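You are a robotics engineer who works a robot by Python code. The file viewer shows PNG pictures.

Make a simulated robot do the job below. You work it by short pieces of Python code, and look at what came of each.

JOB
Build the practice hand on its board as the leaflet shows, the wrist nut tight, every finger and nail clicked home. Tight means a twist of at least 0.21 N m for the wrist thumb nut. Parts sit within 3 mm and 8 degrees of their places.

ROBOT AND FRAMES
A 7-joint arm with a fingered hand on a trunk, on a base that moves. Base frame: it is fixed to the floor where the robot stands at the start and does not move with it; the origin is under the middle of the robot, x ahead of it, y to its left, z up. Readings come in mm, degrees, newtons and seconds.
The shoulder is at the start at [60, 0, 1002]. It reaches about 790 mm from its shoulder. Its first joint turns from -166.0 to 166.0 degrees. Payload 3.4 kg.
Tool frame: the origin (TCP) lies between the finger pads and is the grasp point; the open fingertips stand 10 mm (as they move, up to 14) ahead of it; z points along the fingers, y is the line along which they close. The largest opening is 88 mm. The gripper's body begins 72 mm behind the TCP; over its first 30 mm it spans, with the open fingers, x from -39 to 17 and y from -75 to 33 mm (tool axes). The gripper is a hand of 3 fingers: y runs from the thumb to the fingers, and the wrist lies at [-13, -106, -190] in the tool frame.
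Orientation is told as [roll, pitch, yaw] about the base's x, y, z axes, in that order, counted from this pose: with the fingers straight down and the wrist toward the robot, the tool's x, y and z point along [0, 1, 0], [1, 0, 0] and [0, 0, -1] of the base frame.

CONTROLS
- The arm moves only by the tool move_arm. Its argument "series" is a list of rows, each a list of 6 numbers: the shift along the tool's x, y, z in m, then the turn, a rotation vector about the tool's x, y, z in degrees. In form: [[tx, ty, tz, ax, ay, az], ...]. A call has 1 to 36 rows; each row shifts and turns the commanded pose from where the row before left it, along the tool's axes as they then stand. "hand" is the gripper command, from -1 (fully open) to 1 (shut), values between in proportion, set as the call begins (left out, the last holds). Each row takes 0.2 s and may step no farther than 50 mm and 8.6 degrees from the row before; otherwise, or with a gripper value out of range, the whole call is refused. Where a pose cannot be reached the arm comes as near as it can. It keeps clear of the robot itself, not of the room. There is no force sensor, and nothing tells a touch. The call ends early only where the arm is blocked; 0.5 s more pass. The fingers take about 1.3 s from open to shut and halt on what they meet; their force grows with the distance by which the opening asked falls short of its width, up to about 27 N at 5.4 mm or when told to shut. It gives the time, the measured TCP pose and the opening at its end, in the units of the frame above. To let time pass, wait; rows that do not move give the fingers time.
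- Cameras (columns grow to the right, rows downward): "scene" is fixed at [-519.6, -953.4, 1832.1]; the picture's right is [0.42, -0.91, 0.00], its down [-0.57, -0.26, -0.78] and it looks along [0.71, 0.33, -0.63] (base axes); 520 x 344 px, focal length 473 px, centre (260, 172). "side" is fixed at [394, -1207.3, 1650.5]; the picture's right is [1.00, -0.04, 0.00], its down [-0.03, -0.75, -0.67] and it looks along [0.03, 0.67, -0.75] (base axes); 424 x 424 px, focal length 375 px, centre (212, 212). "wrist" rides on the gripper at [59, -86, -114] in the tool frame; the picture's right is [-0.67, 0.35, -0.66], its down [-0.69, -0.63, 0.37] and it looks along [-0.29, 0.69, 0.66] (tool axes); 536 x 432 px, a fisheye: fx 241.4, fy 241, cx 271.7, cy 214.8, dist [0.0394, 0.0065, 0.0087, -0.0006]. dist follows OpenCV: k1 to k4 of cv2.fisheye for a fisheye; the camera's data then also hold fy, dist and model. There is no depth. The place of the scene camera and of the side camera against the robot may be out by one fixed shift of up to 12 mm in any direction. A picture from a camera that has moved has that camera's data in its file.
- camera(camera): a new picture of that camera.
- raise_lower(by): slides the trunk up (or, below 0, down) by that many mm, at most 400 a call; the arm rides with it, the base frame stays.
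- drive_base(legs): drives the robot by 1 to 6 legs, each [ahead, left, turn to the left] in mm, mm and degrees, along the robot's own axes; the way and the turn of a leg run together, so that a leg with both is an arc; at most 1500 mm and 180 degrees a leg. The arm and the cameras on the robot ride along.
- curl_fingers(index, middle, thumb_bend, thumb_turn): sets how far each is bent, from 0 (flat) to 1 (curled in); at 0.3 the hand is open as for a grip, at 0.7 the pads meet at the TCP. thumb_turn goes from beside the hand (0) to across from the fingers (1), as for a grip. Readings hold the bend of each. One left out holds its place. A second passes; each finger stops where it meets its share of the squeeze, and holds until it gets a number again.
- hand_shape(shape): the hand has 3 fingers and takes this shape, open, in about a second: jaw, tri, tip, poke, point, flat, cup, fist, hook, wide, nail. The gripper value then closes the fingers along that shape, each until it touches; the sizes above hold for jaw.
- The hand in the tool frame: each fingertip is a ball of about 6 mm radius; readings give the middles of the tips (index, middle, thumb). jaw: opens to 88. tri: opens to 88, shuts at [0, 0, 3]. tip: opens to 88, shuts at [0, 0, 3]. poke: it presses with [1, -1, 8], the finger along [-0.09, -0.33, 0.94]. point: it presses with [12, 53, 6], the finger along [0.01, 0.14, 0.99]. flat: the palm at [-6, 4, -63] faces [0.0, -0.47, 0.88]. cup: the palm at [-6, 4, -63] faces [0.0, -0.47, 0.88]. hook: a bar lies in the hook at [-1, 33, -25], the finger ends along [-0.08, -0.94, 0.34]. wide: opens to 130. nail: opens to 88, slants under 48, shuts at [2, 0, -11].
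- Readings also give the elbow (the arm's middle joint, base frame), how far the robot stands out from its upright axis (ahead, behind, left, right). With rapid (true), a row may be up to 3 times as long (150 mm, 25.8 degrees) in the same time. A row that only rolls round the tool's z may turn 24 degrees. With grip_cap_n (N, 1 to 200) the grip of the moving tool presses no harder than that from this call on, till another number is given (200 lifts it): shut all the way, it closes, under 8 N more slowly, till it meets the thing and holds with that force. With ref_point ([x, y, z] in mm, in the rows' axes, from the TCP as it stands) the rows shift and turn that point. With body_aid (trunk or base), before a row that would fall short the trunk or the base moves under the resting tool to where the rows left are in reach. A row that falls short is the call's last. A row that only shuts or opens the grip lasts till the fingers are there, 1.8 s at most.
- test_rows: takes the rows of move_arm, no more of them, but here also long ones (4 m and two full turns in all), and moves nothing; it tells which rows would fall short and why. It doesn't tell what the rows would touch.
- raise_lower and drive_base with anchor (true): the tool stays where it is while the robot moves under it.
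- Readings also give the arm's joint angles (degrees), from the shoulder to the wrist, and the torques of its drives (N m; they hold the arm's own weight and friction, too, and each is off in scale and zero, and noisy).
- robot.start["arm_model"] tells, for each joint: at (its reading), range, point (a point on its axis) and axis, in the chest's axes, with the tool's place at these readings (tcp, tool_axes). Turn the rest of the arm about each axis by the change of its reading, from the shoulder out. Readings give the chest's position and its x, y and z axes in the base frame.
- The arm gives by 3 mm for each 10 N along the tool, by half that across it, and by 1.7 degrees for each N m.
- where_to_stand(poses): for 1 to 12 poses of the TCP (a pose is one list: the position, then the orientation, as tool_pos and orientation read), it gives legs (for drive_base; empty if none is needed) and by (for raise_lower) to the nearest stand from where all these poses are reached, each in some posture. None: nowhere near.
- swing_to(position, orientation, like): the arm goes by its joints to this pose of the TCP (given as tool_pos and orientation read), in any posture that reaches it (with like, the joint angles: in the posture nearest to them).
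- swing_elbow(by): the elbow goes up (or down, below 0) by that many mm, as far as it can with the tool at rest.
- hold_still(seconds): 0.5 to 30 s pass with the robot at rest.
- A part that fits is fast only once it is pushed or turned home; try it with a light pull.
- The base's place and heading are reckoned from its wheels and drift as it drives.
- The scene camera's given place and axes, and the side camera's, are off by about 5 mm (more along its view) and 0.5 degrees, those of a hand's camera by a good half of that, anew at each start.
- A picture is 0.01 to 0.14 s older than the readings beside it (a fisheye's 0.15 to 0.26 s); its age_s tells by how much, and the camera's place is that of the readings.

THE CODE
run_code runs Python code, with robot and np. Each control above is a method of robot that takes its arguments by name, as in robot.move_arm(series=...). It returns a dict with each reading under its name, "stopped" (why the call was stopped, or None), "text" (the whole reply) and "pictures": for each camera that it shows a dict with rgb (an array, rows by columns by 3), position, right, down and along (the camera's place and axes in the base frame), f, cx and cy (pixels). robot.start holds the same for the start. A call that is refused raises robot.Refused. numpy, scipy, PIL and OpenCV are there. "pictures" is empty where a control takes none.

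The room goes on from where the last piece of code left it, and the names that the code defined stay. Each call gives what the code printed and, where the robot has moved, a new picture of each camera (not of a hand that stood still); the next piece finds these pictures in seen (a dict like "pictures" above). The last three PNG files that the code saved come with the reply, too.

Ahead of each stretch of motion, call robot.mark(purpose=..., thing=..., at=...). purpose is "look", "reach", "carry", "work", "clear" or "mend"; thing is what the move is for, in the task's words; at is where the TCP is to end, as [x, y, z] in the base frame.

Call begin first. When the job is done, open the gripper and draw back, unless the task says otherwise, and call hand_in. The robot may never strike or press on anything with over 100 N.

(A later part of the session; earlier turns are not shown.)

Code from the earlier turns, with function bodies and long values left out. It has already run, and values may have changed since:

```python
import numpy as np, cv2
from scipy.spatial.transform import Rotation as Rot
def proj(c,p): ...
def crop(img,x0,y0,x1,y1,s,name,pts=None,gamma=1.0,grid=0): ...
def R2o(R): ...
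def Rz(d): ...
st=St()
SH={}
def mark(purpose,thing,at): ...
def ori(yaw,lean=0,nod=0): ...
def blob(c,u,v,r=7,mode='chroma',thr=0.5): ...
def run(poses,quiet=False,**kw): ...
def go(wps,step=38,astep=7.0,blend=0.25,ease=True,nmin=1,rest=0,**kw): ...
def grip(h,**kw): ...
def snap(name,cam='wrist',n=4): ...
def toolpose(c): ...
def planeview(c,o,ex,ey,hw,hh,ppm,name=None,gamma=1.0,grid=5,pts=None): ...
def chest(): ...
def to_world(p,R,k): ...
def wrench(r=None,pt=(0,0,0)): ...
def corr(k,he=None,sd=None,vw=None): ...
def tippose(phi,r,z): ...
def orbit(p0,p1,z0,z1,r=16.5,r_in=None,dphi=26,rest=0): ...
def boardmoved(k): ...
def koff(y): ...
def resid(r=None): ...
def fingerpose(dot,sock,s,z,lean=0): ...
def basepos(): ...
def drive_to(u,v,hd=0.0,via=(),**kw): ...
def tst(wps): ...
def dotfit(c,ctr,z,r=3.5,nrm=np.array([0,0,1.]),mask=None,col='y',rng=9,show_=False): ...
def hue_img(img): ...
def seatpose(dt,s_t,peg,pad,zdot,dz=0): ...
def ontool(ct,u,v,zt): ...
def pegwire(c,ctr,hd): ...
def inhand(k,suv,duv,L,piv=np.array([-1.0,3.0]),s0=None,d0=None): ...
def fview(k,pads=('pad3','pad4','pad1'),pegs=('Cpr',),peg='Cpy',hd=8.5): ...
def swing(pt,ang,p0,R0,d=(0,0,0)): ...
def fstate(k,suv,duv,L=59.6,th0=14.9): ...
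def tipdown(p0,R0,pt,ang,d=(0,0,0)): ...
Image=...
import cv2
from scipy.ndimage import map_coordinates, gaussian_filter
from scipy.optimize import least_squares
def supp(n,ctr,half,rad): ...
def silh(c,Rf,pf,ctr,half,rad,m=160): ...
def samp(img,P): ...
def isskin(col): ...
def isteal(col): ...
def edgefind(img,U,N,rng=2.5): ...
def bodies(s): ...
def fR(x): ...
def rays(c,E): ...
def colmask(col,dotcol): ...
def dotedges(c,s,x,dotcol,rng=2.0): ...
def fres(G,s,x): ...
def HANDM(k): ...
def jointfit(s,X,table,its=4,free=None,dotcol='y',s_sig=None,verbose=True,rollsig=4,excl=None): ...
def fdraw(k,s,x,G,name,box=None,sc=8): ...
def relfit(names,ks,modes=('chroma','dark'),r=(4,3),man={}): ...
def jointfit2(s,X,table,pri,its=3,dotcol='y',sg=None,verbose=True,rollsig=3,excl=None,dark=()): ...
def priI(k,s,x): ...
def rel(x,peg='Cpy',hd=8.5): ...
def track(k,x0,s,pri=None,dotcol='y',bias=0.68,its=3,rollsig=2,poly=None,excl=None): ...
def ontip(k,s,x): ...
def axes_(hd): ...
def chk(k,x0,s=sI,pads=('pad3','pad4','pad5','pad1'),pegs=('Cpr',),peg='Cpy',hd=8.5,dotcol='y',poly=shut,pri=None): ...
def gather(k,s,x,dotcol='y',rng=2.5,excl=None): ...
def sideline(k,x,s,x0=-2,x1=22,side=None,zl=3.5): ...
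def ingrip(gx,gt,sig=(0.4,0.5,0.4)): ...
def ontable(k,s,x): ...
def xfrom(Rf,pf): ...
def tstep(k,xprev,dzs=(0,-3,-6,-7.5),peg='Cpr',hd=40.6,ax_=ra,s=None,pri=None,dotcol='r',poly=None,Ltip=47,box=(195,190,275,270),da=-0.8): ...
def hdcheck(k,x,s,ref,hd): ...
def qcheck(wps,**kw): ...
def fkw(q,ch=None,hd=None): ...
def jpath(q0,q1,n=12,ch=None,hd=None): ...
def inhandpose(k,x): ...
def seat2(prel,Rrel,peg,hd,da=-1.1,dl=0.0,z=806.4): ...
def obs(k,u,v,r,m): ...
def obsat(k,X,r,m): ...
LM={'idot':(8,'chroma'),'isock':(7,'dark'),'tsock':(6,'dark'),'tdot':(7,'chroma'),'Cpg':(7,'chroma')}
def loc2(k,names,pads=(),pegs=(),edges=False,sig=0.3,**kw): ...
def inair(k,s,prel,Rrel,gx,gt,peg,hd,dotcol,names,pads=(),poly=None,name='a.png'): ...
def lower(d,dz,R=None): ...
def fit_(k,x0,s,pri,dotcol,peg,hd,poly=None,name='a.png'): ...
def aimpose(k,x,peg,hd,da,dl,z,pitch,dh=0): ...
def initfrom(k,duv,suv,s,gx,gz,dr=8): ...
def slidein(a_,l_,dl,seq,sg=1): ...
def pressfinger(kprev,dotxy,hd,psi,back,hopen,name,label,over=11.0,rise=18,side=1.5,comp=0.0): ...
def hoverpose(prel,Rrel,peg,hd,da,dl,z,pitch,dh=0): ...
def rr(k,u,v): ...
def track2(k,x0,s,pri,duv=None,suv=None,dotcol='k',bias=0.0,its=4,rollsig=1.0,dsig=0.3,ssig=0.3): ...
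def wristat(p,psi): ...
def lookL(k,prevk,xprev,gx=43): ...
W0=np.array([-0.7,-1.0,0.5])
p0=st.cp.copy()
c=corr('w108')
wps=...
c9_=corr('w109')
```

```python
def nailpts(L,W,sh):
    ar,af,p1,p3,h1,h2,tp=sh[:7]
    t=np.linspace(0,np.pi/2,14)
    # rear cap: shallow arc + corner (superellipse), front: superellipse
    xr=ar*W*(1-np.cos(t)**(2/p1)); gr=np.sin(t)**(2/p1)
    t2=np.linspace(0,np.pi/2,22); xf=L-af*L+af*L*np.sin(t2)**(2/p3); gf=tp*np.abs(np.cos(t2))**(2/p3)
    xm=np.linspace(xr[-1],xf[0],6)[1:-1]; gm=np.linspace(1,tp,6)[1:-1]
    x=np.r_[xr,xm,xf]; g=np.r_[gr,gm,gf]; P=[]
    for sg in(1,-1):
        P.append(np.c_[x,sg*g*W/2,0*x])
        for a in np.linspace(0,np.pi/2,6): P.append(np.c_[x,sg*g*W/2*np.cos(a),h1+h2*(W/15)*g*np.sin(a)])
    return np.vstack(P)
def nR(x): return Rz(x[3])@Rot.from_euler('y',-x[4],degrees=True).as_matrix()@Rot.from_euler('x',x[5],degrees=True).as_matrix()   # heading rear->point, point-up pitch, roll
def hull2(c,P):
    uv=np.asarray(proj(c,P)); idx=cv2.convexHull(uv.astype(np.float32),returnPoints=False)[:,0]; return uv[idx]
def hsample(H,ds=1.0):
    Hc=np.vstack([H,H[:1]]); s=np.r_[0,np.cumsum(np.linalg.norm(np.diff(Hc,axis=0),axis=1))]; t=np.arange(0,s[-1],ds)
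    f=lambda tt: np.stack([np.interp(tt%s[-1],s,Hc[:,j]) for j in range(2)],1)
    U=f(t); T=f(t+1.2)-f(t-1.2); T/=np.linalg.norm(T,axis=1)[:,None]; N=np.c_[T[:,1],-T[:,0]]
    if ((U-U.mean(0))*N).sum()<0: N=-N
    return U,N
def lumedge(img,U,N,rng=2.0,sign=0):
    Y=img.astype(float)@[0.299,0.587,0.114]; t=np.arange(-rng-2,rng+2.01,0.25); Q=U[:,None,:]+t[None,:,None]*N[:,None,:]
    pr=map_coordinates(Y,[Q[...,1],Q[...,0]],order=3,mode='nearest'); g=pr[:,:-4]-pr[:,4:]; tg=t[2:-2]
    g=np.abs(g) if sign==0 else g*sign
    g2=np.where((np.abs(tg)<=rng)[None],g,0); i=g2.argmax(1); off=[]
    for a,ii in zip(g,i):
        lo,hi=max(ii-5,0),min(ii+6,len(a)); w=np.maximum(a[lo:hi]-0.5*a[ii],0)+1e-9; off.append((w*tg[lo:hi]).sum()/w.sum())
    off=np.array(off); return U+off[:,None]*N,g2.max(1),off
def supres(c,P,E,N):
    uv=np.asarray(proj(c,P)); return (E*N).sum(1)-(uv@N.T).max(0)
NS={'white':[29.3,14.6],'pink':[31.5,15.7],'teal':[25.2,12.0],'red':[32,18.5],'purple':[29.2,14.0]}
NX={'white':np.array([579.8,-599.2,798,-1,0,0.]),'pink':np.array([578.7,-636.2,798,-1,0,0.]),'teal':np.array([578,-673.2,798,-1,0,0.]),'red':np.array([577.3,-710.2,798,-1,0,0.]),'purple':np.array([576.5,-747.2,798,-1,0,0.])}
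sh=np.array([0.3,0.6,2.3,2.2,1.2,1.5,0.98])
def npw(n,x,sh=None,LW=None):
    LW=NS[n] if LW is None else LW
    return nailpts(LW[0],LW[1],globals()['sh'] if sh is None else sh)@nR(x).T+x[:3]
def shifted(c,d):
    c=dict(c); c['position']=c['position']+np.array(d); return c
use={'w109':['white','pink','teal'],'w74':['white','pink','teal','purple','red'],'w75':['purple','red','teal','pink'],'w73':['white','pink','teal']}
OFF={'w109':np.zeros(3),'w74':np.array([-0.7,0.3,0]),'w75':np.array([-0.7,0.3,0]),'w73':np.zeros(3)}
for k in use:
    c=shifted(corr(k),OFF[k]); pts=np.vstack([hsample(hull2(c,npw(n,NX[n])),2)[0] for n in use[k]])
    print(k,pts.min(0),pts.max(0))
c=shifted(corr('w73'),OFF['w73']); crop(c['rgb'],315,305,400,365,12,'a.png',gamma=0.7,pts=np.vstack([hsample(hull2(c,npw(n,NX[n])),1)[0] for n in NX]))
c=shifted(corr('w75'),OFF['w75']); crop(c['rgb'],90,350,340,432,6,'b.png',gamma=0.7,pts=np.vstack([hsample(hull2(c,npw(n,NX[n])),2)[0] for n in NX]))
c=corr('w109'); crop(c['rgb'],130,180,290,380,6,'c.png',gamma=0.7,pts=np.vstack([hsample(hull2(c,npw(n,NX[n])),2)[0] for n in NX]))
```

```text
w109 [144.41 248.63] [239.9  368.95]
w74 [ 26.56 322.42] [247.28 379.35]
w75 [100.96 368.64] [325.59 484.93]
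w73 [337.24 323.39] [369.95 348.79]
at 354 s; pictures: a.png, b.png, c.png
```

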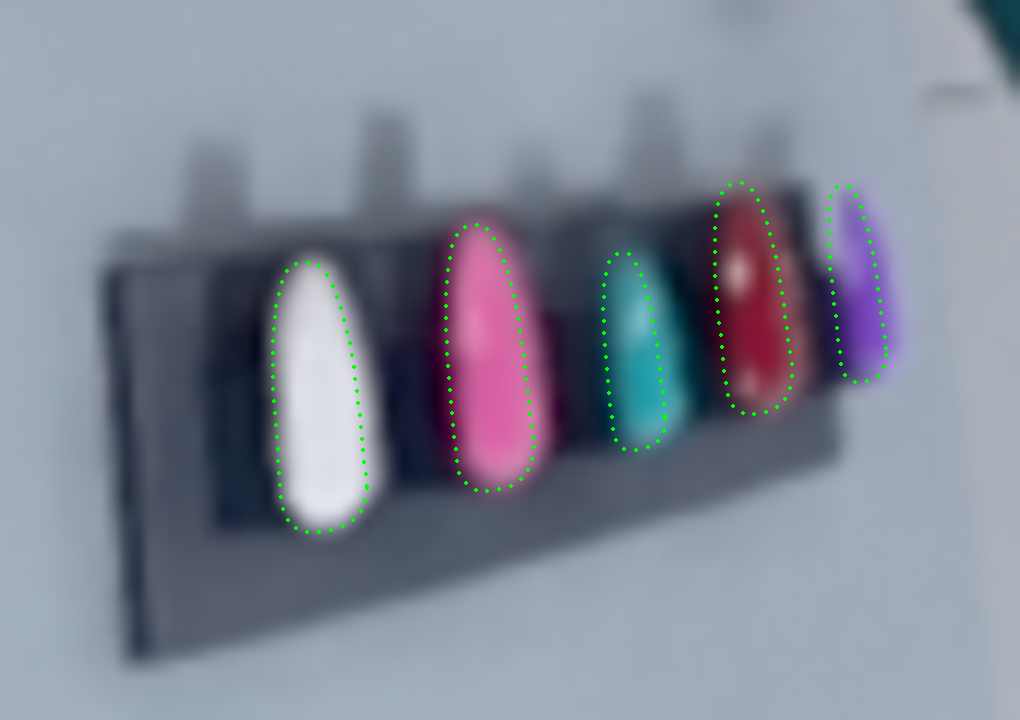

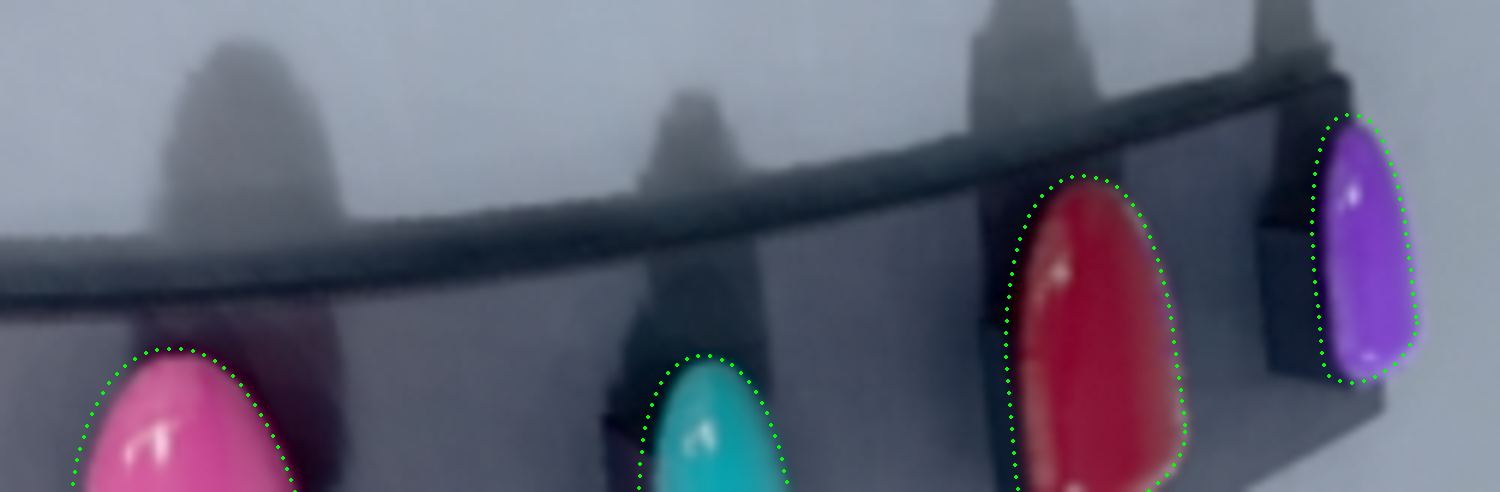

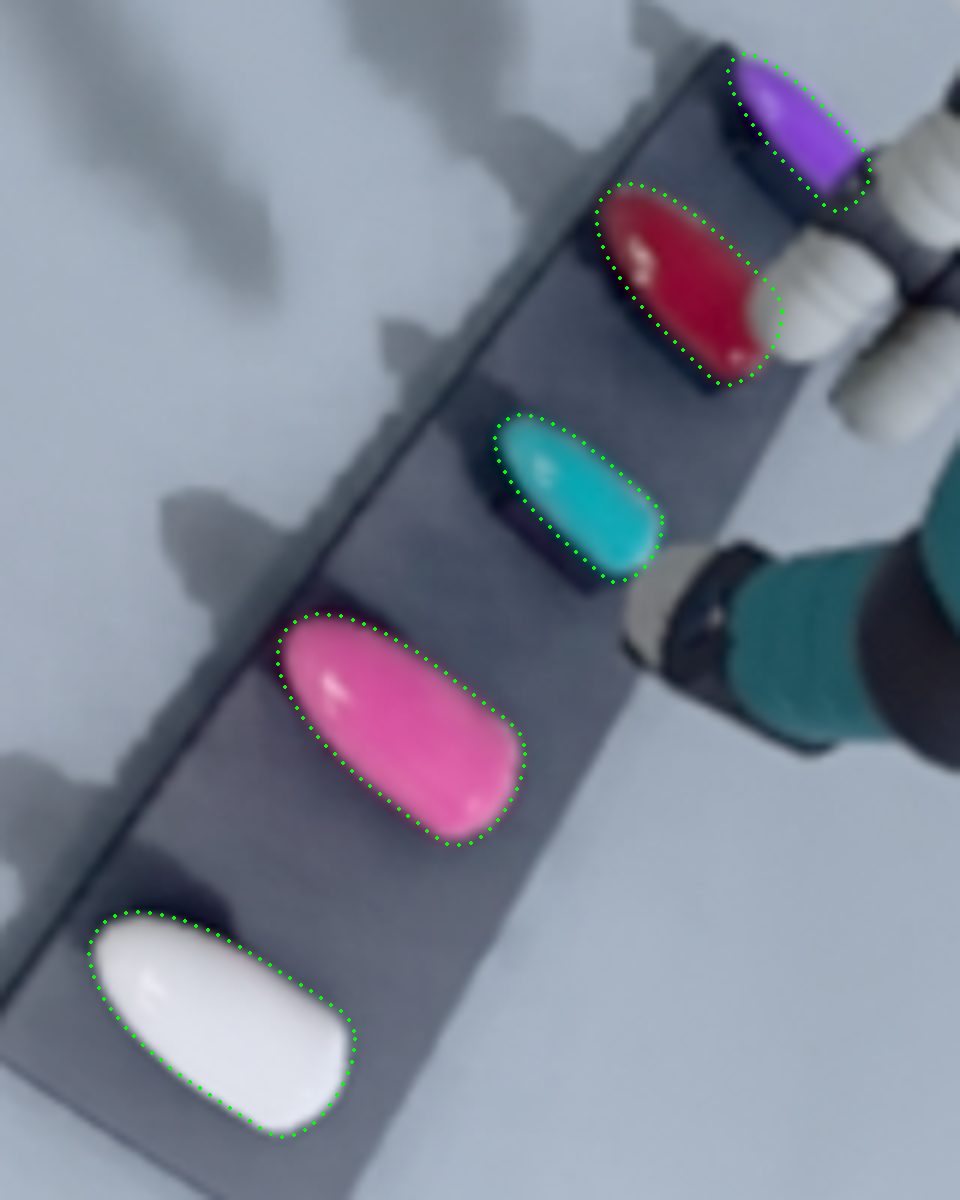

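```python
NN=['white','pink','teal','red','purple']
def okmask(k,n,U):
    m=(U[:,1]<428)&(U[:,0]>3)
    if k=='w109':
        if n=='teal': m&=~((U[:,0]>234)&(U[:,1]>271))
        if n=='red': m&=~((U[:,0]>249)&(U[:,1]>221)&(U[:,1]<243))
        if n=='purple': m&=(U[:,0]+U[:,1]<470)
    return m
use={'w109':NN,'w74':NN,'w75':['purple','red','teal','pink'],'w73':['white','pink','teal']}
def unpack(z):
    sh_=z[:7]; z0=z[7]; b=z[8]; X={};S={}
    for i,n in enumerate(NN):
        v=z[9+5*i:14+5*i]; X[n]=np.array([v[0],v[1],z0,v[2],0,0]); S[n]=v[3:5]
    O={k:z[34+3*j:37+3*j] for j,k in enumerate(['w74','w75','w73'])}; O['w109']=np.zeros(3)
    return sh_,b,X,S,O
z=np.r_[sh,798.3,0.0,np.concatenate([[NX[n][0],NX[n][1],-1,NS[n][0]-0.3,NS[n][1]-0.4] for n in NN]),OFF['w74'],OFF['w75'],[0,0,0]]
CC={k:corr(k) for k in use}
for it in range(4):
    sh_,b,X,S,O=unpack(z); D=[]
    for k in use:
        c=shifted(CC[k],O[k])
        for n in use[k]:
            U,N=hsample(hull2(c,npw(n,X[n],sh_,S[n])),1.5); m=okmask(k,n,U); U,N=U[m],N[m]
            E,g,off=lumedge(c['rgb'],U,N,2.0 if it<2 else 1.2,1); m=g>(10 if n in('red','purple') else 12); D.append((k,n,E[m],N[m],np.minimum(g[m]/30,1)))
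    def f(z):
        sh_,b,X,S,O=unpack(z); P={n:npw(n,X[n],sh_,S[n]) for n in NN}; r=[]
        for k,n,E,N,w in D:
            if len(E): r.append((supres(shifted(CC[k],O[k]),P[n],E,N)-b)*w/0.25)
        r.append(O['w74']/[2,2,0.7]); r.append((O['w75']-O['w74'])/0.6); r.append(O['w73']/[3,3,1]); r.append([b/0.3]); r.append((sh_-sh)/[0.2,0.2,1,1,2,2,0.05])
        return np.concatenate(r)
    sol=least_squares(f,z,loss='soft_l1',f_scale=1.5,diff_step=None,x_scale=np.r_[0.1,0.1,0.3,0.3,0.5,0.5,0.02,np.ones(len(z)-7)*0.3]); z=sol.x
    print(it,np.sqrt(np.mean(sol.fun**2)),np.round(z[:9],2))
sh_,b,X,S,O=unpack(z); print(X,S,O,sep='\n')
cov=np.linalg.inv(sol.jac.T@sol.jac); print(np.sqrt(np.diag(cov))[:9])
print([(k,n,len(E)) for k,n,E,N,w in D])
```

```text
code209:6: RuntimeWarning: divide by zero encountered in power
  xr=ar*W*(1-np.cos(t)**(2/p1)); gr=np.sin(t)**(2/p1)
code209:12: RuntimeWarning: invalid value encountered in multiply
  for a in np.linspace(0,np.pi/2,6): P.append(np.c_[x,sg*g*W/2*np.cos(a),h1+h2*(W/15)*g*np.sin(a)])
code209:38: RuntimeWarning: invalid value encountered in matmul
  return nailpts(LW[0],LW[1],globals()['sh'] if sh is None else sh)@nR(x).T+x[:3]
<string>:20: RuntimeWarning: invalid value encountered in matmul
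0 0.7901936243025061 [  0.33   0.64   1.73   2.15   0.34   4.27   1.03 798.5    0.16]
1 1.0263825641313404 [  0.32   0.64   1.7    2.12   0.15   4.6    1.02 798.44   0.16]
2 0.791215341184731 [  0.33   0.63   1.71   2.12   0.16   4.58   1.01 798.5    0.17]
3 0.7897404328035694 [  0.33   0.63   1.72   2.11   0.13   4.58   1.01 798.5    0.18]
{'white': array([ 580.  , -598.79,  798.5 ,   -1.91,    0.  ,    0.  ]), 'pink': array([ 578.93, -635.92,  798.5 ,   -2.08,    0.  ,    0.  ]), 'teal': array([ 578.  , -673.27,  798.5 ,   -1.57,    0.  ,    0.  ]), 'red': array([ 576.55, -710.32,  798.5 ,   -2.47,    0.  ,    0.  ]), 'purple': array([ 575.8 , -747.89,  798.5 ,   -1.55,    0.  ,    0.  ])}
{'white': array([28.49, 13.73]), 'pink': array([30.58, 14.67]), 'teal': array([24.43, 10.72]), 'red': array([32.12, 16.75]), 'purple': array([28.57, 12.28])}
{'w74': array([-0.99,  0.13,  0.48]), 'w75': array([-0.84,  0.63,  0.21]), 'w73': array([-0.77, -2.67, -2.28]), 'w109': array([0., 0., 0.])}
[0.01 0.02 0.08 0.03 0.18 0.29 0.01 0.98 0.07]
[('w109', 'white', 78), ('w109', 'pink', 76), ('w109', 'teal', 48), ('w109', 'red', 29), ('w109', 'purple', 14), ('w74', 'white', 78), ('w74', 'pink', 78), ('w74', 'teal', 56), ('w74', 'red', 29), ('w74', 'purple', 36), ('w75', 'purple', 33), ('w75', 'red', 66), ('w75', 'teal', 30), ('w75', 'pink', 35), ('w73', 'white', 34), ('w73', 'pink', 33), ('w73', 'teal', 24)]
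at 354 s; pictures: none, as the robot has not moved
```

```python
sh=sh_.copy(); NS={n:np.array(S[n]) for n in NN}; NX={n:X[n].copy() for n in NN}; NB=b
def graspat(n,xg,zt=4.0,hd=-1.7,psi=-90):
    a,l=axes_(hd); return np.r_[NX[n][:2],NX[n][2]+zt]+xg*a, ori(psi+hd)
pg,Rg=graspat('teal',11.7); pc,Rc=to_world(pg,Rg,'w109'); print(pg,pc,R2o(Rc))
mark('reach','teal nail',pg)
go([(pc+[0,0,12],Rc),(pc,Rc)],step=12,hand=1-2*21/88,rest=2)
snap('w110'); print(st.r['fingertips'],toolpose(corr('w110'))[0])
c=corr('w110'); crop(c['rgb'],140,170,310,410,5,'a.png',gamma=0.7,pts=np.vstack([hsample(hull2(c,npw(n,NX[n])),2)[0] for n in NX]))
```

```text
[ 589.69 -673.62  802.5 ] [ 589.97 -676.4   805.07] [  0.05  -0.12 -91.8 ]
t 355.9 stop None p [ 588.85 -676.1   803.25] o [ -0.1   0.3 -91.6] w 22.0 jaw bend [0.61, 0.61, 0.6, 1.0]
   q [ 27.2  78.7 -53.8  62.6  44.9  29.8  24.5] elbow [ 492.97 -291.87 1108.1 ] base [ 213.97 -151.71] 0.2 chest z 1076.4 tq [-0.14, -12.49, -3.76, -2.69, 0.04, -0.57, -0.02]
   read-cmd [-1.12  0.3  -1.82] [0.43 0.14 0.21]
[[5.4, 16.1, 3.5], [-9.4, 15.6, 2.7], [-0.5, -16.8, 2.4]] [ 589.84 -674.92  803.15]
at 356 s; pictures: scene, wrist, side, a.png
```

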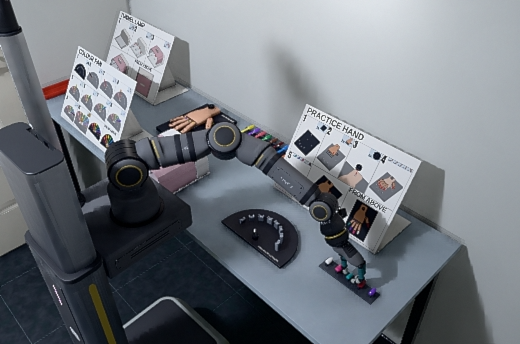

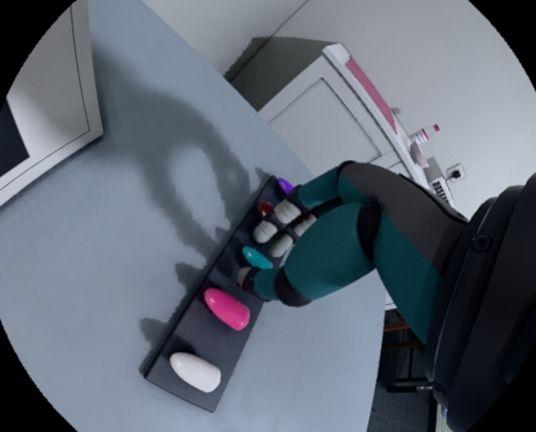

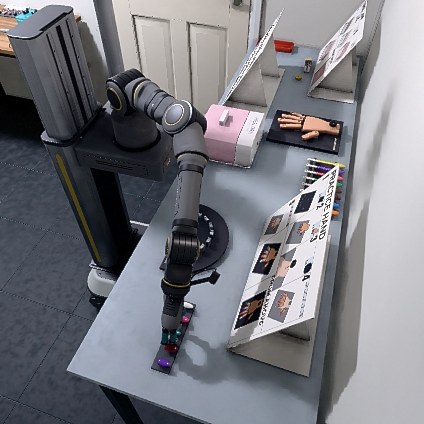

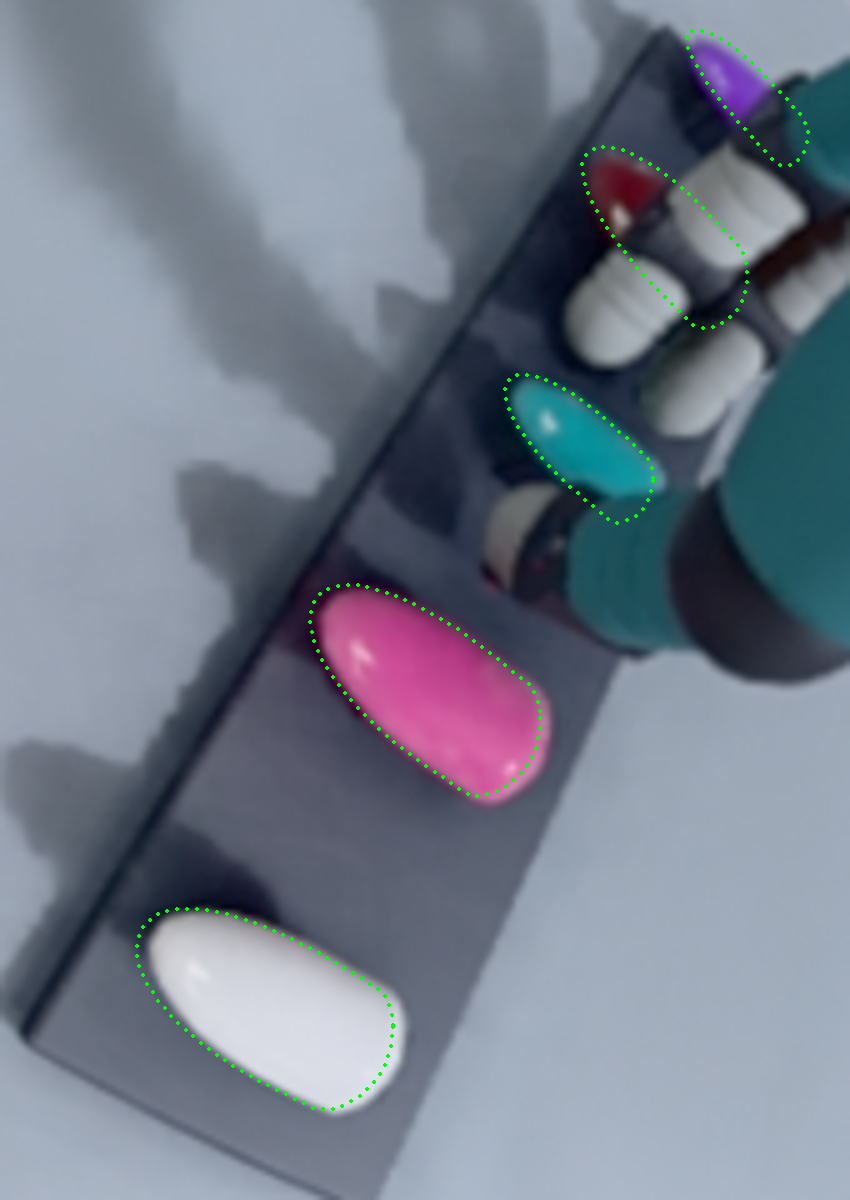

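```python
def moved(c,d):
    """camera shifted by d[:3] and turned by rotation vector d[3:] (deg) about the tool"""
    c=dict(c); p=toolpose(c)[0]; Q=Rot.from_rotvec(np.radians(d[3:6])).as_matrix()
    c['position']=p+Q@(c['position']-p)+d[:3]
    for a in('right','down','along'): c[a]=Q@np.array(c[a])
    return c
from matplotlib.path import Path as MPath
```

```text
Traceback (most recent call last):
  File "code212", line 8, in <module>
    from matplotlib.path import Path as MPath
ModuleNotFoundError: No module named 'matplotlib'
at 356 s; pictures: none, as the robot has not moved
```

```python
def inpoly(U,polys):
    m=np.zeros(len(U),bool)
    for P in polys:
        P=np.array(P,np.float32); m|=np.array([cv2.pointPolygonTest(P,(float(u),float(v)),False)>=0 for u,v in U])
    return m
MK={'w110':[[(236,265),(256,266),(272,266),(282,262),(300,250),(330,320),(262,303),(236,290)],[(250,236),(256,222),(268,206),(292,192),(298,184),(330,180),(330,260),(272,259),(266,250)]]}
OKN={}
def okmask2(k,n,U):
    if k in('w73','w74','w75','w109'): return okmask(k,n,U)
    return (U[:,1]<428)&(U[:,0]>3)&~inpoly(U,MK.get(k,[]))
use['w110']=['white','pink','teal','purple']
VO={'w109':np.zeros(6),'w74':np.r_[O['w74'],0,0,0],'w75':np.r_[O['w75'],0,0,0],'w73':np.r_[O['w73'],0,0,0],'w110':np.array([1.2,0,0,0,0,0.])}
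def nbundle(use,its=3,zprior=None):
    global sh,NB
    ks=list(use); CC={k:corr(k) for k in ks}; sh0=np.array([0.33,0.63,1.72,2.1,0.3,4.4,1.0])
    def unp(z):
        X={};S={}
        for i,n in enumerate(NN):
            v=z[9+5*i:14+5*i]; X[n]=np.array([v[0],v[1],z[7],v[2],0,0]); S[n]=v[3:5]
        return z[:7],z[8],X,S,{k:z[34+6*j:40+6*j] for j,k in enumerate(ks)}
    z=np.r_[sh,NX['teal'][2],NB,np.concatenate([[NX[n][0],NX[n][1],NX[n][3],*NS[n]] for n in NN]),np.concatenate([VO[k] for k in ks])]
    for it in range(its):
        sh_,b,X,S,O=unp(z); D=[]
        for k in ks:
            c=moved(CC[k],O[k])
            for n in use[k]:
                U,N=hsample(hull2(c,npw(n,X[n],sh_,S[n])),1.5); m=okmask2(k,n,U); U,N=U[m],N[m]
                if len(U)==0: continue
                E,g,off=lumedge(c['rgb'],U,N,2.0 if it<1 else 1.2,1); m=g>10; D.append((k,n,E[m],N[m],np.minimum(g[m]/30,1)))
        def f(z):
            sh_,b,X,S,O=unp(z); P={n:npw(n,X[n],sh_,S[n]) for n in NN}; r=[]; C={k:moved(CC[k],O[k]) for k in ks}
            for k,n,E,N,w in D:
                if len(E): r.append((supres(C[k],P[n],E,N)-b)*w/0.35)
            for k in ks:
                r.append(O[k][3:]/[0.15,0.15,0.15 if k not in('w73','w74','w75') else 0.4])
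                r.append(O[k][:3]/([2.5,2.5,0.8] if k in('w73','w74','w75') else [0.9,0.9,0.8]))
            r.append((O['w75']-O['w74'])[:3]/0.8); r.append([b/0.3]); r.append((sh_-sh0)/[0.1,0.1,0.5,0.5,1,1,0.03])
            return np.concatenate(r)
        sol=least_squares(f,z,loss='soft_l1',f_scale=1.5,x_scale=np.r_[0.1,0.1,0.3,0.3,0.5,0.5,0.02,np.ones(len(z)-7)*0.3],max_nfev=12); z=sol.x
        print(it,np.sqrt(np.mean(sol.fun**2)),np.round(z[:9],2))
    sh,NB,X,S,O=unp(z); NX.update(X); NS.update(S); VO.update(O); return sol
import time; t0=time.time(); sol=nbundle(use); print(time.time()-t0)
print(NX,NS,VO,sep='\n')
def ncorr(k): return moved(corr(k),VO[k])
p,R=toolpose(ncorr('w110')); print(p,R2o(R)); print('nail in tool',R.T@(NX['teal'][:3]-p))
c=ncorr('w110'); crop(c['rgb'],190,210,310,340,8,'a.png',gamma=0.6,pts=np.vstack([hsample(hull2(c,npw(n,NX[n])),2)[0] for n in NX]))
```

```text
0 0.6515401600939406 [  0.32   0.62   1.66   2.1    0.03   4.64   1.01 797.96   0.24]
1 0.5313485931787638 [  0.32   0.63   1.65   2.1    0.04   4.63   1.01 798.05   0.25]
2 0.5198475547253701 [  0.32   0.63   1.65   2.11   0.05   4.61   1.01 798.05   0.25]
21.391100883483887
{'white': array([ 579.49, -598.92,  798.05,   -2.07,    0.  ,    0.  ]), 'pink': array([ 578.37, -636.14,  798.05,   -2.02,    0.  ,    0.  ]), 'teal': array([ 577.43, -673.61,  798.05,   -1.37,    0.  ,    0.  ]), 'red': array([ 576.1 , -710.7 ,  798.05,   -2.44,    0.  ,    0.  ]), 'purple': array([ 575.39, -748.38,  798.05,   -1.28,    0.  ,    0.  ])}
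{'white': array([28.46, 13.65]), 'pink': array([30.54, 14.64]), 'teal': array([24.43, 10.75]), 'red': array([32.08, 16.74]), 'purple': array([28.52, 12.34])}
{'w109': array([-0.55, -0.13, -0.36, -0.05,  0.05, -0.09]), 'w74': array([-1.34,  0.01,  0.17, -0.01,  0.06,  0.05]), 'w75': array([-1.14,  0.65, -0.  ,  0.08, -0.04,  0.13]), 'w73': array([-0.77, -0.91, -0.02,  0.33, -0.04, -0.1 ]), 'w110': array([ 1.23,  0.16,  0.2 , -0.  , -0.05,  0.06])}
[ 591.07 -674.76  803.35] [ -0.06   0.2  -91.62]
nail in tool [-13.66  -0.75   5.32]
at 356 s; pictures: a.png
```

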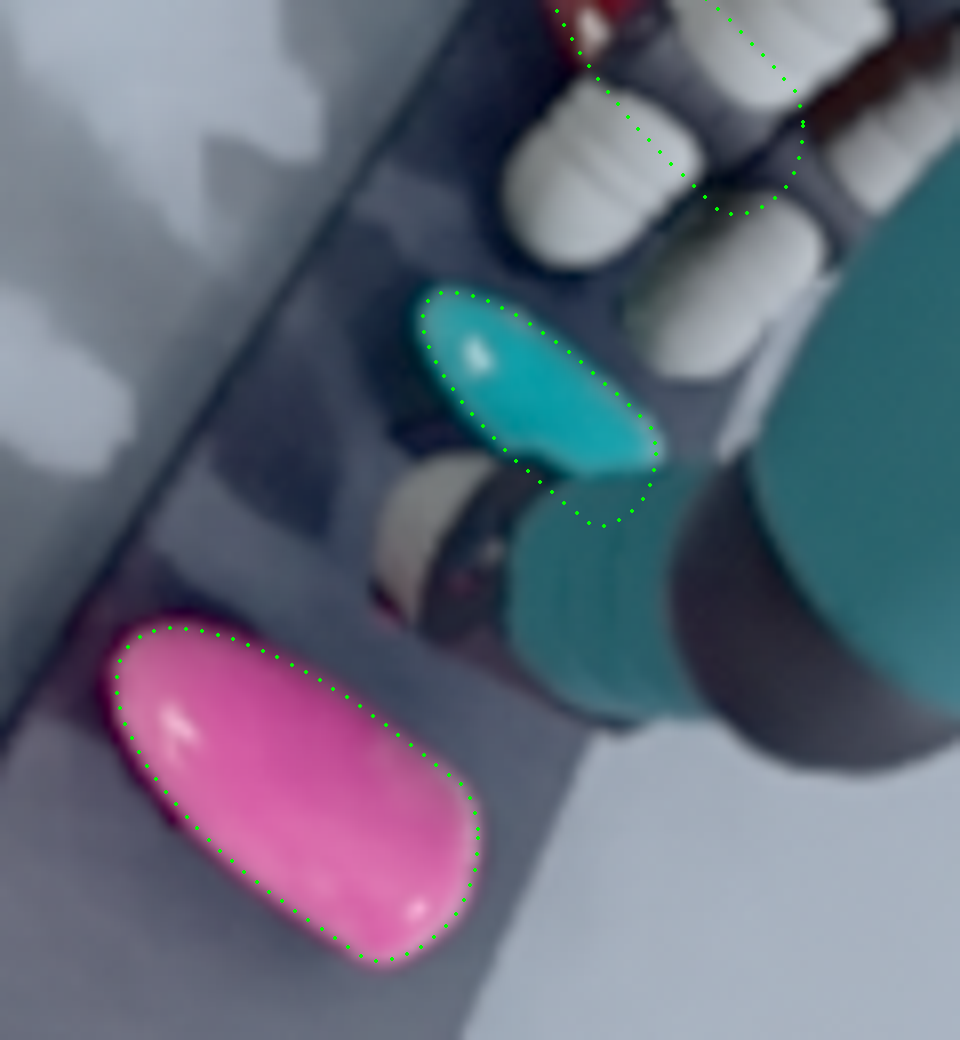

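```python
def ballpts(k,c=None,r=6,tips=None):
    c=ncorr(k) if c is None else c; p,R=toolpose(c); out=[]
    for t in (SH[k]['r']['fingertips'] if tips is None else tips):
        C=p+R@np.array(t); d=C-c['position']; d/=np.linalg.norm(d); e1=np.cross(d,[0,0,1]); e1/=np.linalg.norm(e1); e2=np.cross(d,e1); a=np.linspace(0,6.28,30)
        out.append(proj(c,C+r*(np.cos(a)[:,None]*e1+np.sin(a)[:,None]*e2)))
    return np.vstack(out)
crop(SH['w110']['rgb'],225,205,305,300,12,'a.png',gamma=0.6,pts=ballpts('w110'))
# strip corners
A=[(ncorr('w109'),126.5,352.5),(ncorr('w110'),145.0,377.0)]
crop(SH['w110']['rgb'],135,360,230,420,10,'b.png',gamma=0.6,grid=10)
crop(SH['w109']['rgb'],115,335,210,395,10,'c.png',gamma=0.6,grid=10)
```

```text
at 356 s; pictures: a.png, b.png, c.png
```

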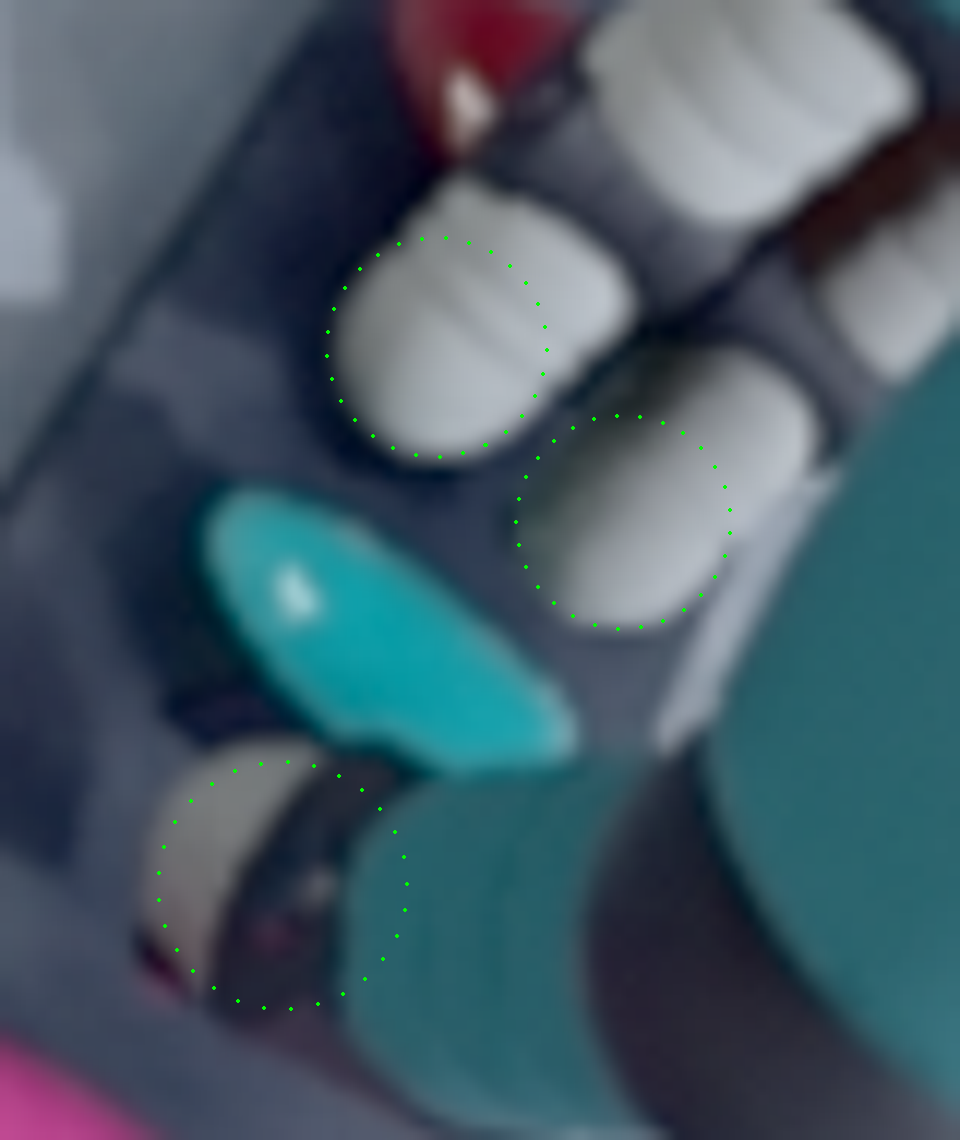

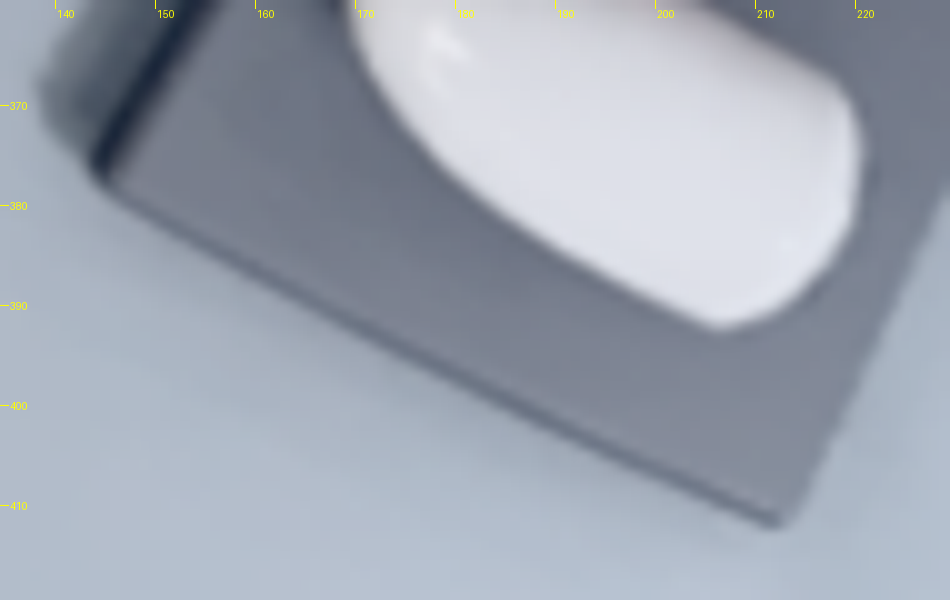

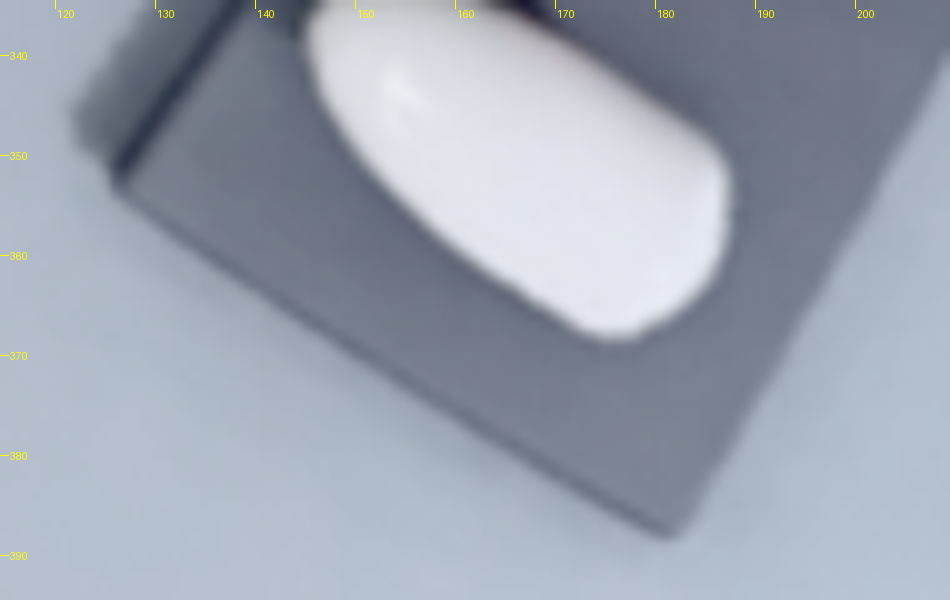

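```python
def nworld(p,R,k):
    pt,Rt=toolpose(ncorr(k)); s=SH[k]; return s['cp']+(np.array(p)-pt),R@Rt.T@s['cR']
p,R=toolpose(ncorr('w110')); d=R@np.array([-2.0,-0.3,1.3]); print(d)
mark('reach','teal nail',p+d)
p0=st.cp.copy(); run([(p0+d*f,st.cR) for f in (0.7,1,1)],quiet=True)
grip(1,grip_cap_n=8)
snap('w111'); print(st.r['fingertips'],st.r['width'])
VO['w111']=VO['w110'].copy()
MK['w111']=[[(236,262),(256,258),(272,258),(282,255),(300,250),(330,320),(262,303),(236,290)],[(248,243),(256,222),(268,206),(292,192),(298,184),(330,180),(330,260),(272,262),(256,250)]]
def nloc(k,nails,its=3,sxy=1.5,sz=1.0,sr=0.12):
    c0=corr(k); d=VO.get(k,np.zeros(6)).copy(); P={n:npw(n,NX[n]) for n in nails}
    for it in range(its):
        c=moved(c0,d); D=[]
        for n in nails:
            U,N=hsample(hull2(c,P[n]),1.2); m=okmask2(k,n,U); U,N=U[m],N[m]
            if len(U)==0: continue
            E,g,off=lumedge(c['rgb'],U,N,3.5 if it<1 else 1.5,1); m=g>10; D.append((n,E[m],N[m],np.minimum(g[m]/30,1)))
        def f(d):
            c=moved(c0,d); return np.concatenate([(supres(c,P[n],E,N)-NB)*w/0.35 for n,E,N,w in D if len(E)]+[d/[sxy,sxy,sz,sr,sr,sr]])
        sol=least_squares(f,d,loss='soft_l1',f_scale=1.5); d=sol.x
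    VO[k]=d; p,R=toolpose(ncorr(k)); print('nloc',k,np.round(d,2),'rms',round(np.sqrt(np.mean(sol.fun**2)),2),'tool',p,R2o(R)); return p,R
p,R=nloc('w111',['white','pink','purple'])
print('nail in tool',R.T@(NX['teal'][:3]-p))
c=ncorr('w111'); crop(c['rgb'],225,215,305,300,12,'a.png',gamma=0.6,pts=np.vstack([hsample(hull2(c,npw('teal',NX['teal'])),1.5)[0],ballpts('w111')]))
```

```text
[-1.99  0.36 -1.3 ]
t 358.4 stop None p [ 587.71 -675.02  802.15] o [ -0.1   0.3 -91.6] w 5.9 jaw bend [0.7, 0.69, 0.66, 1.0]
   q [ 27.3  78.7 -53.5  62.8  45.   29.4  24.1] elbow [ 492.81 -291.71 1108.9 ] base [ 213.97 -151.71] 0.2 chest z 1076.4 tq [-0.27, -12.87, -4.07, -3.18, -0.02, -0.63, 0.01]
   read-cmd [-0.26  1.01 -1.62] [0.43 0.14 0.21]
[[5.1, 7.5, 3.2], [-9.6, 7.1, 4.2], [0.5, -10.4, 3.1]] 5.9
nloc w111 [0.32 0.67 0.06 0.03 0.01 0.25] rms 0.6 tool [ 589.52 -674.27  801.41] [ -0.11   0.24 -91.25]
nail in tool [-12.09  -0.38   3.39]
at 358 s; pictures: scene, wrist, side, a.png
```

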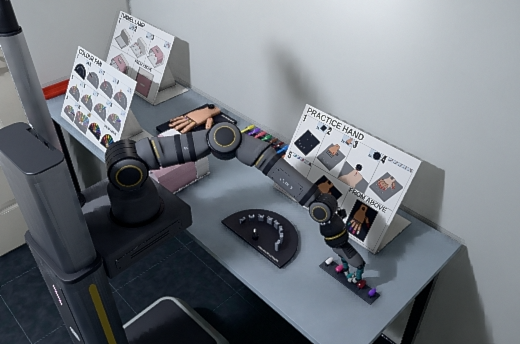

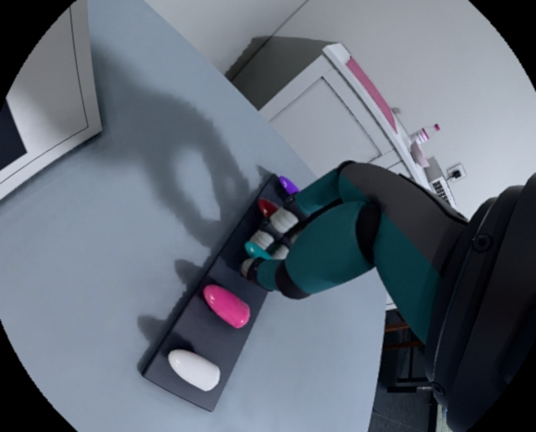

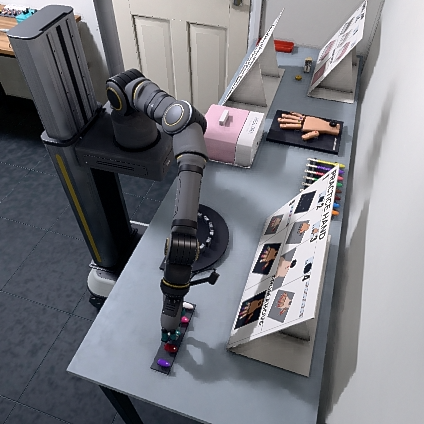

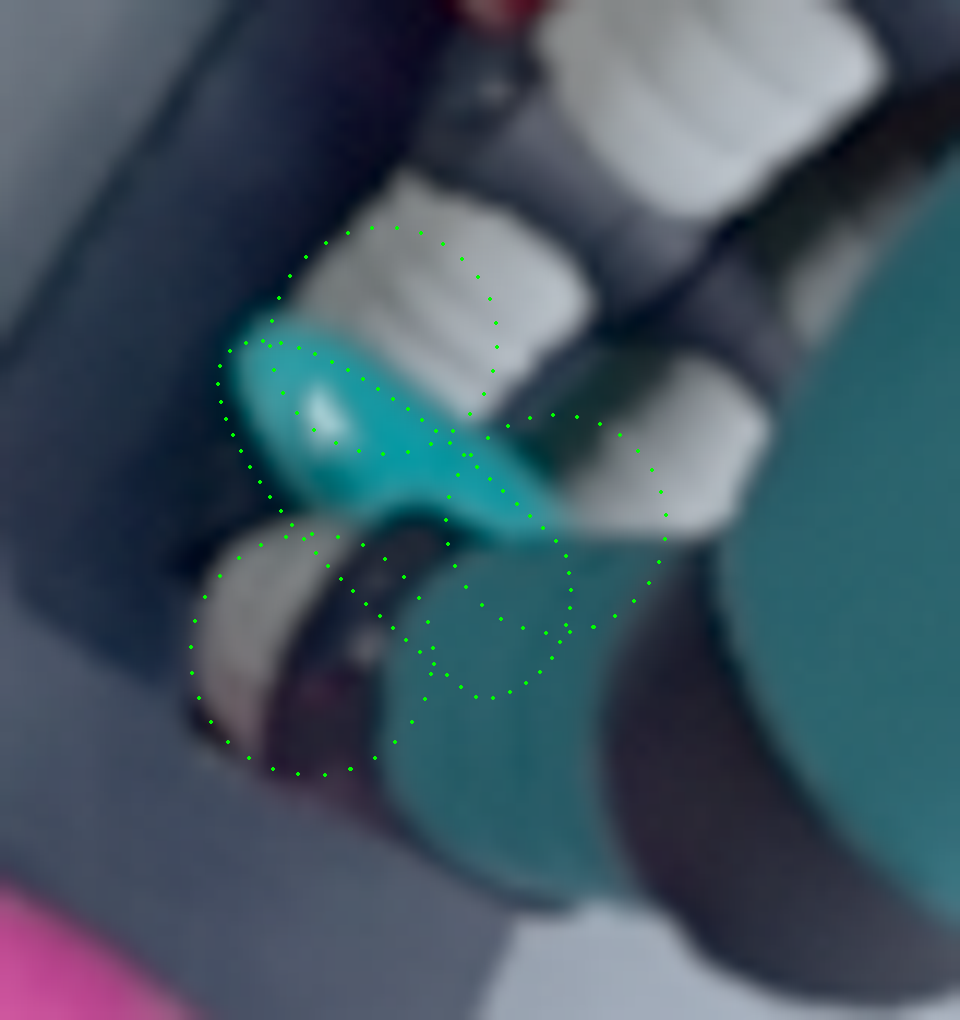

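```python
mark('mend','teal nail',st.cp+[0,0,2.7])
p0=st.cp.copy(); run([(p0+[0,0,z],st.cR) for z in (0,0,1.8,2.7,2.7,2.7)],hand=1-2*15/88)
snap('w112'); print(st.r['fingertips'],st.r['width'])
MK['w112']=MK['w111']; VO['w112']=VO['w111'].copy()
p,R=nloc('w112',['white','pink','purple']); print('nail in tool',R.T@(NX['teal'][:3]-p))
c=ncorr('w112'); crop(c['rgb'],225,215,305,300,12,'a.png',gamma=0.6,pts=np.vstack([hsample(hull2(c,npw('teal',NX['teal'])),1.5)[0],ballpts('w112')]))
```

```text
t 360.7 stop None p [ 588.74 -675.51  804.45] o [  0.    0.3 -91.6] w 15.4 jaw bend [0.64, 0.64, 0.63, 1.0]
   q [ 27.2  78.2 -53.6  63.2  44.9  29.6  24. ] elbow [ 492.73 -292.69 1107.  ] base [ 213.97 -151.71] 0.2 chest z 1076.4 tq [-0.66, -11.82, -4.27, -3.22, -0.1, -0.42, 0.09]
   read-cmd [ 0.76  0.53 -2.02] [0.42 0.04 0.21]
[[5.0, 12.5, 3.0], [-8.9, 12.4, 3.2], [-0.3, -13.8, 2.1]] 15.4
nloc w112 [ 0.46  0.54 -0.54 -0.03 -0.03  0.43] rms 0.6 tool [ 588.65 -674.43  804.12] [ -0.06   0.2  -91.24]
nail in tool [-11.23  -0.56   6.09]
at 361 s; pictures: scene, wrist, side, a.png
```

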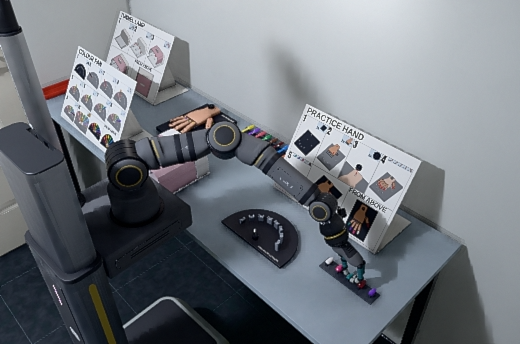

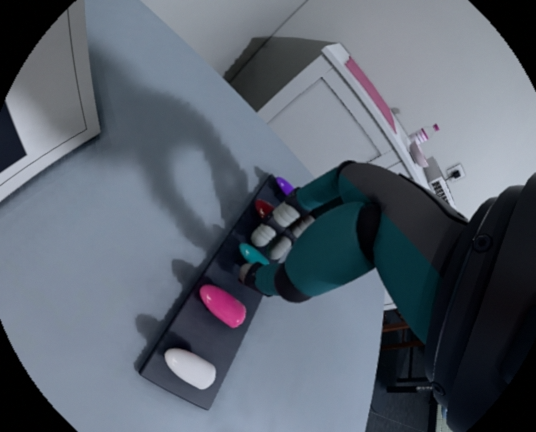

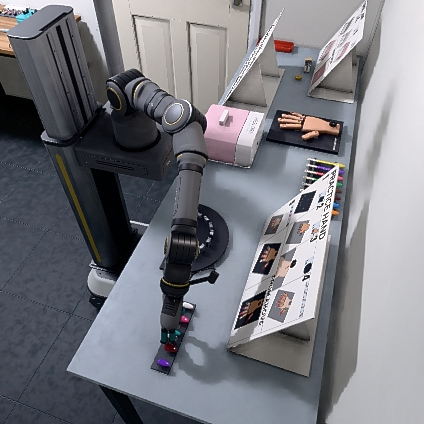

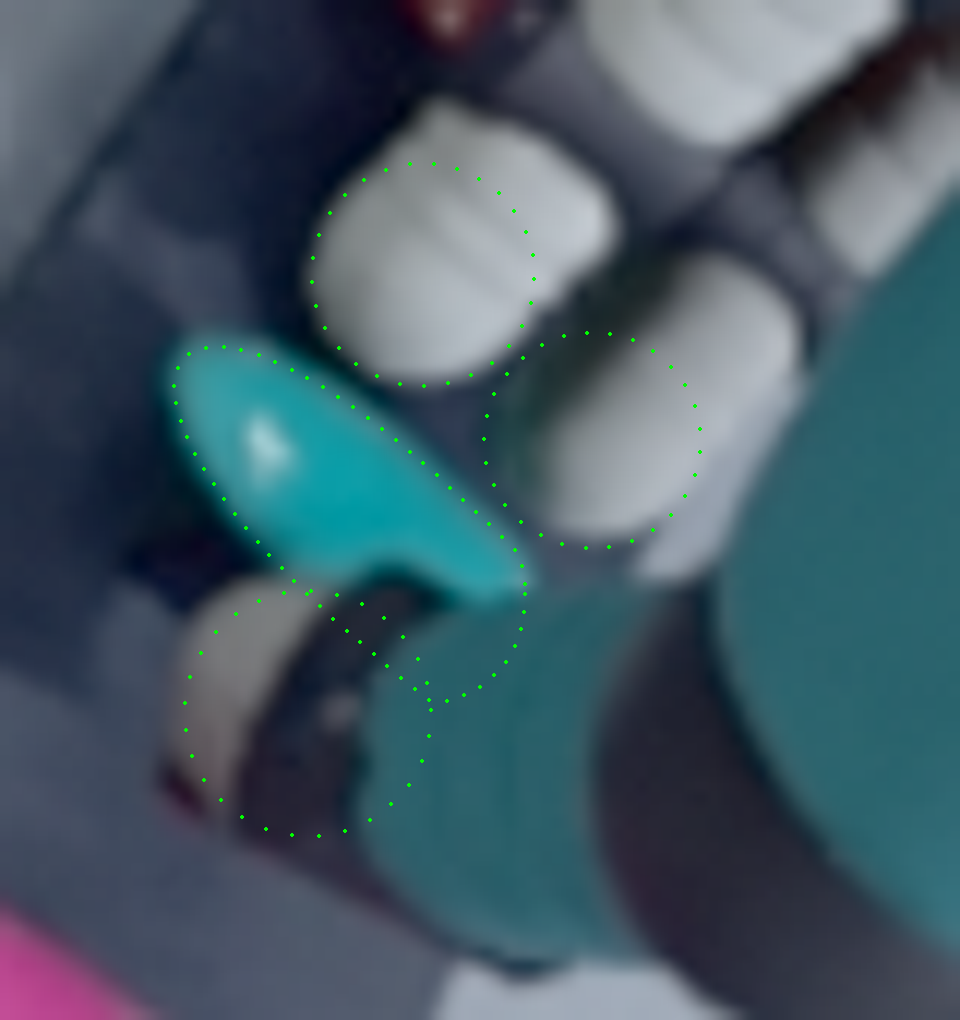

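```python
grip(1,grip_cap_n=5)
snap('w113'); print(st.r['fingertips'],st.r['width'])
MK['w113']=MK['w111']; VO['w113']=VO['w112'].copy()
p,R=nloc('w113',['white','pink','purple']); print('nail in tool',R.T@(NX['teal'][:3]-p))
c=ncorr('w113'); crop(c['rgb'],225,215,305,300,12,'a.png',gamma=0.6,pts=np.vstack([hsample(hull2(c,npw('teal',NX['teal'])),1.5)[0],ballpts('w113')]))
```

```text
t 362.1 stop None p [ 588.79 -675.06  805.35] o [  0.    0.3 -91.6] w 5.7 jaw bend [0.69, 0.67, 0.68, 1.0]
   q [ 27.1  78.2 -53.6  63.2  44.9  29.6  24. ] elbow [ 490.15 -289.57 1112.  ] base [ 213.97 -151.71] 0.2 chest z 1076.4 tq [-0.13, -11.27, -3.5, -2.84, -0.05, -0.31, 0.01]
   read-cmd [ 0.81  0.98 -1.12] [0.42 0.04 0.21]
[[4.8, 7.9, 2.8], [-8.9, 9.7, 2.9], [-0.3, -9.1, 2.4]] 5.7
nloc w113 [ 0.36  0.87  0.4  -0.06 -0.03  0.36] rms 0.51 tool [ 589.48 -673.5   805.16] [ -0.05   0.16 -91.21]
nail in tool [-12.04   0.38   7.12]
at 362 s; pictures: scene, wrist, side, a.png
```

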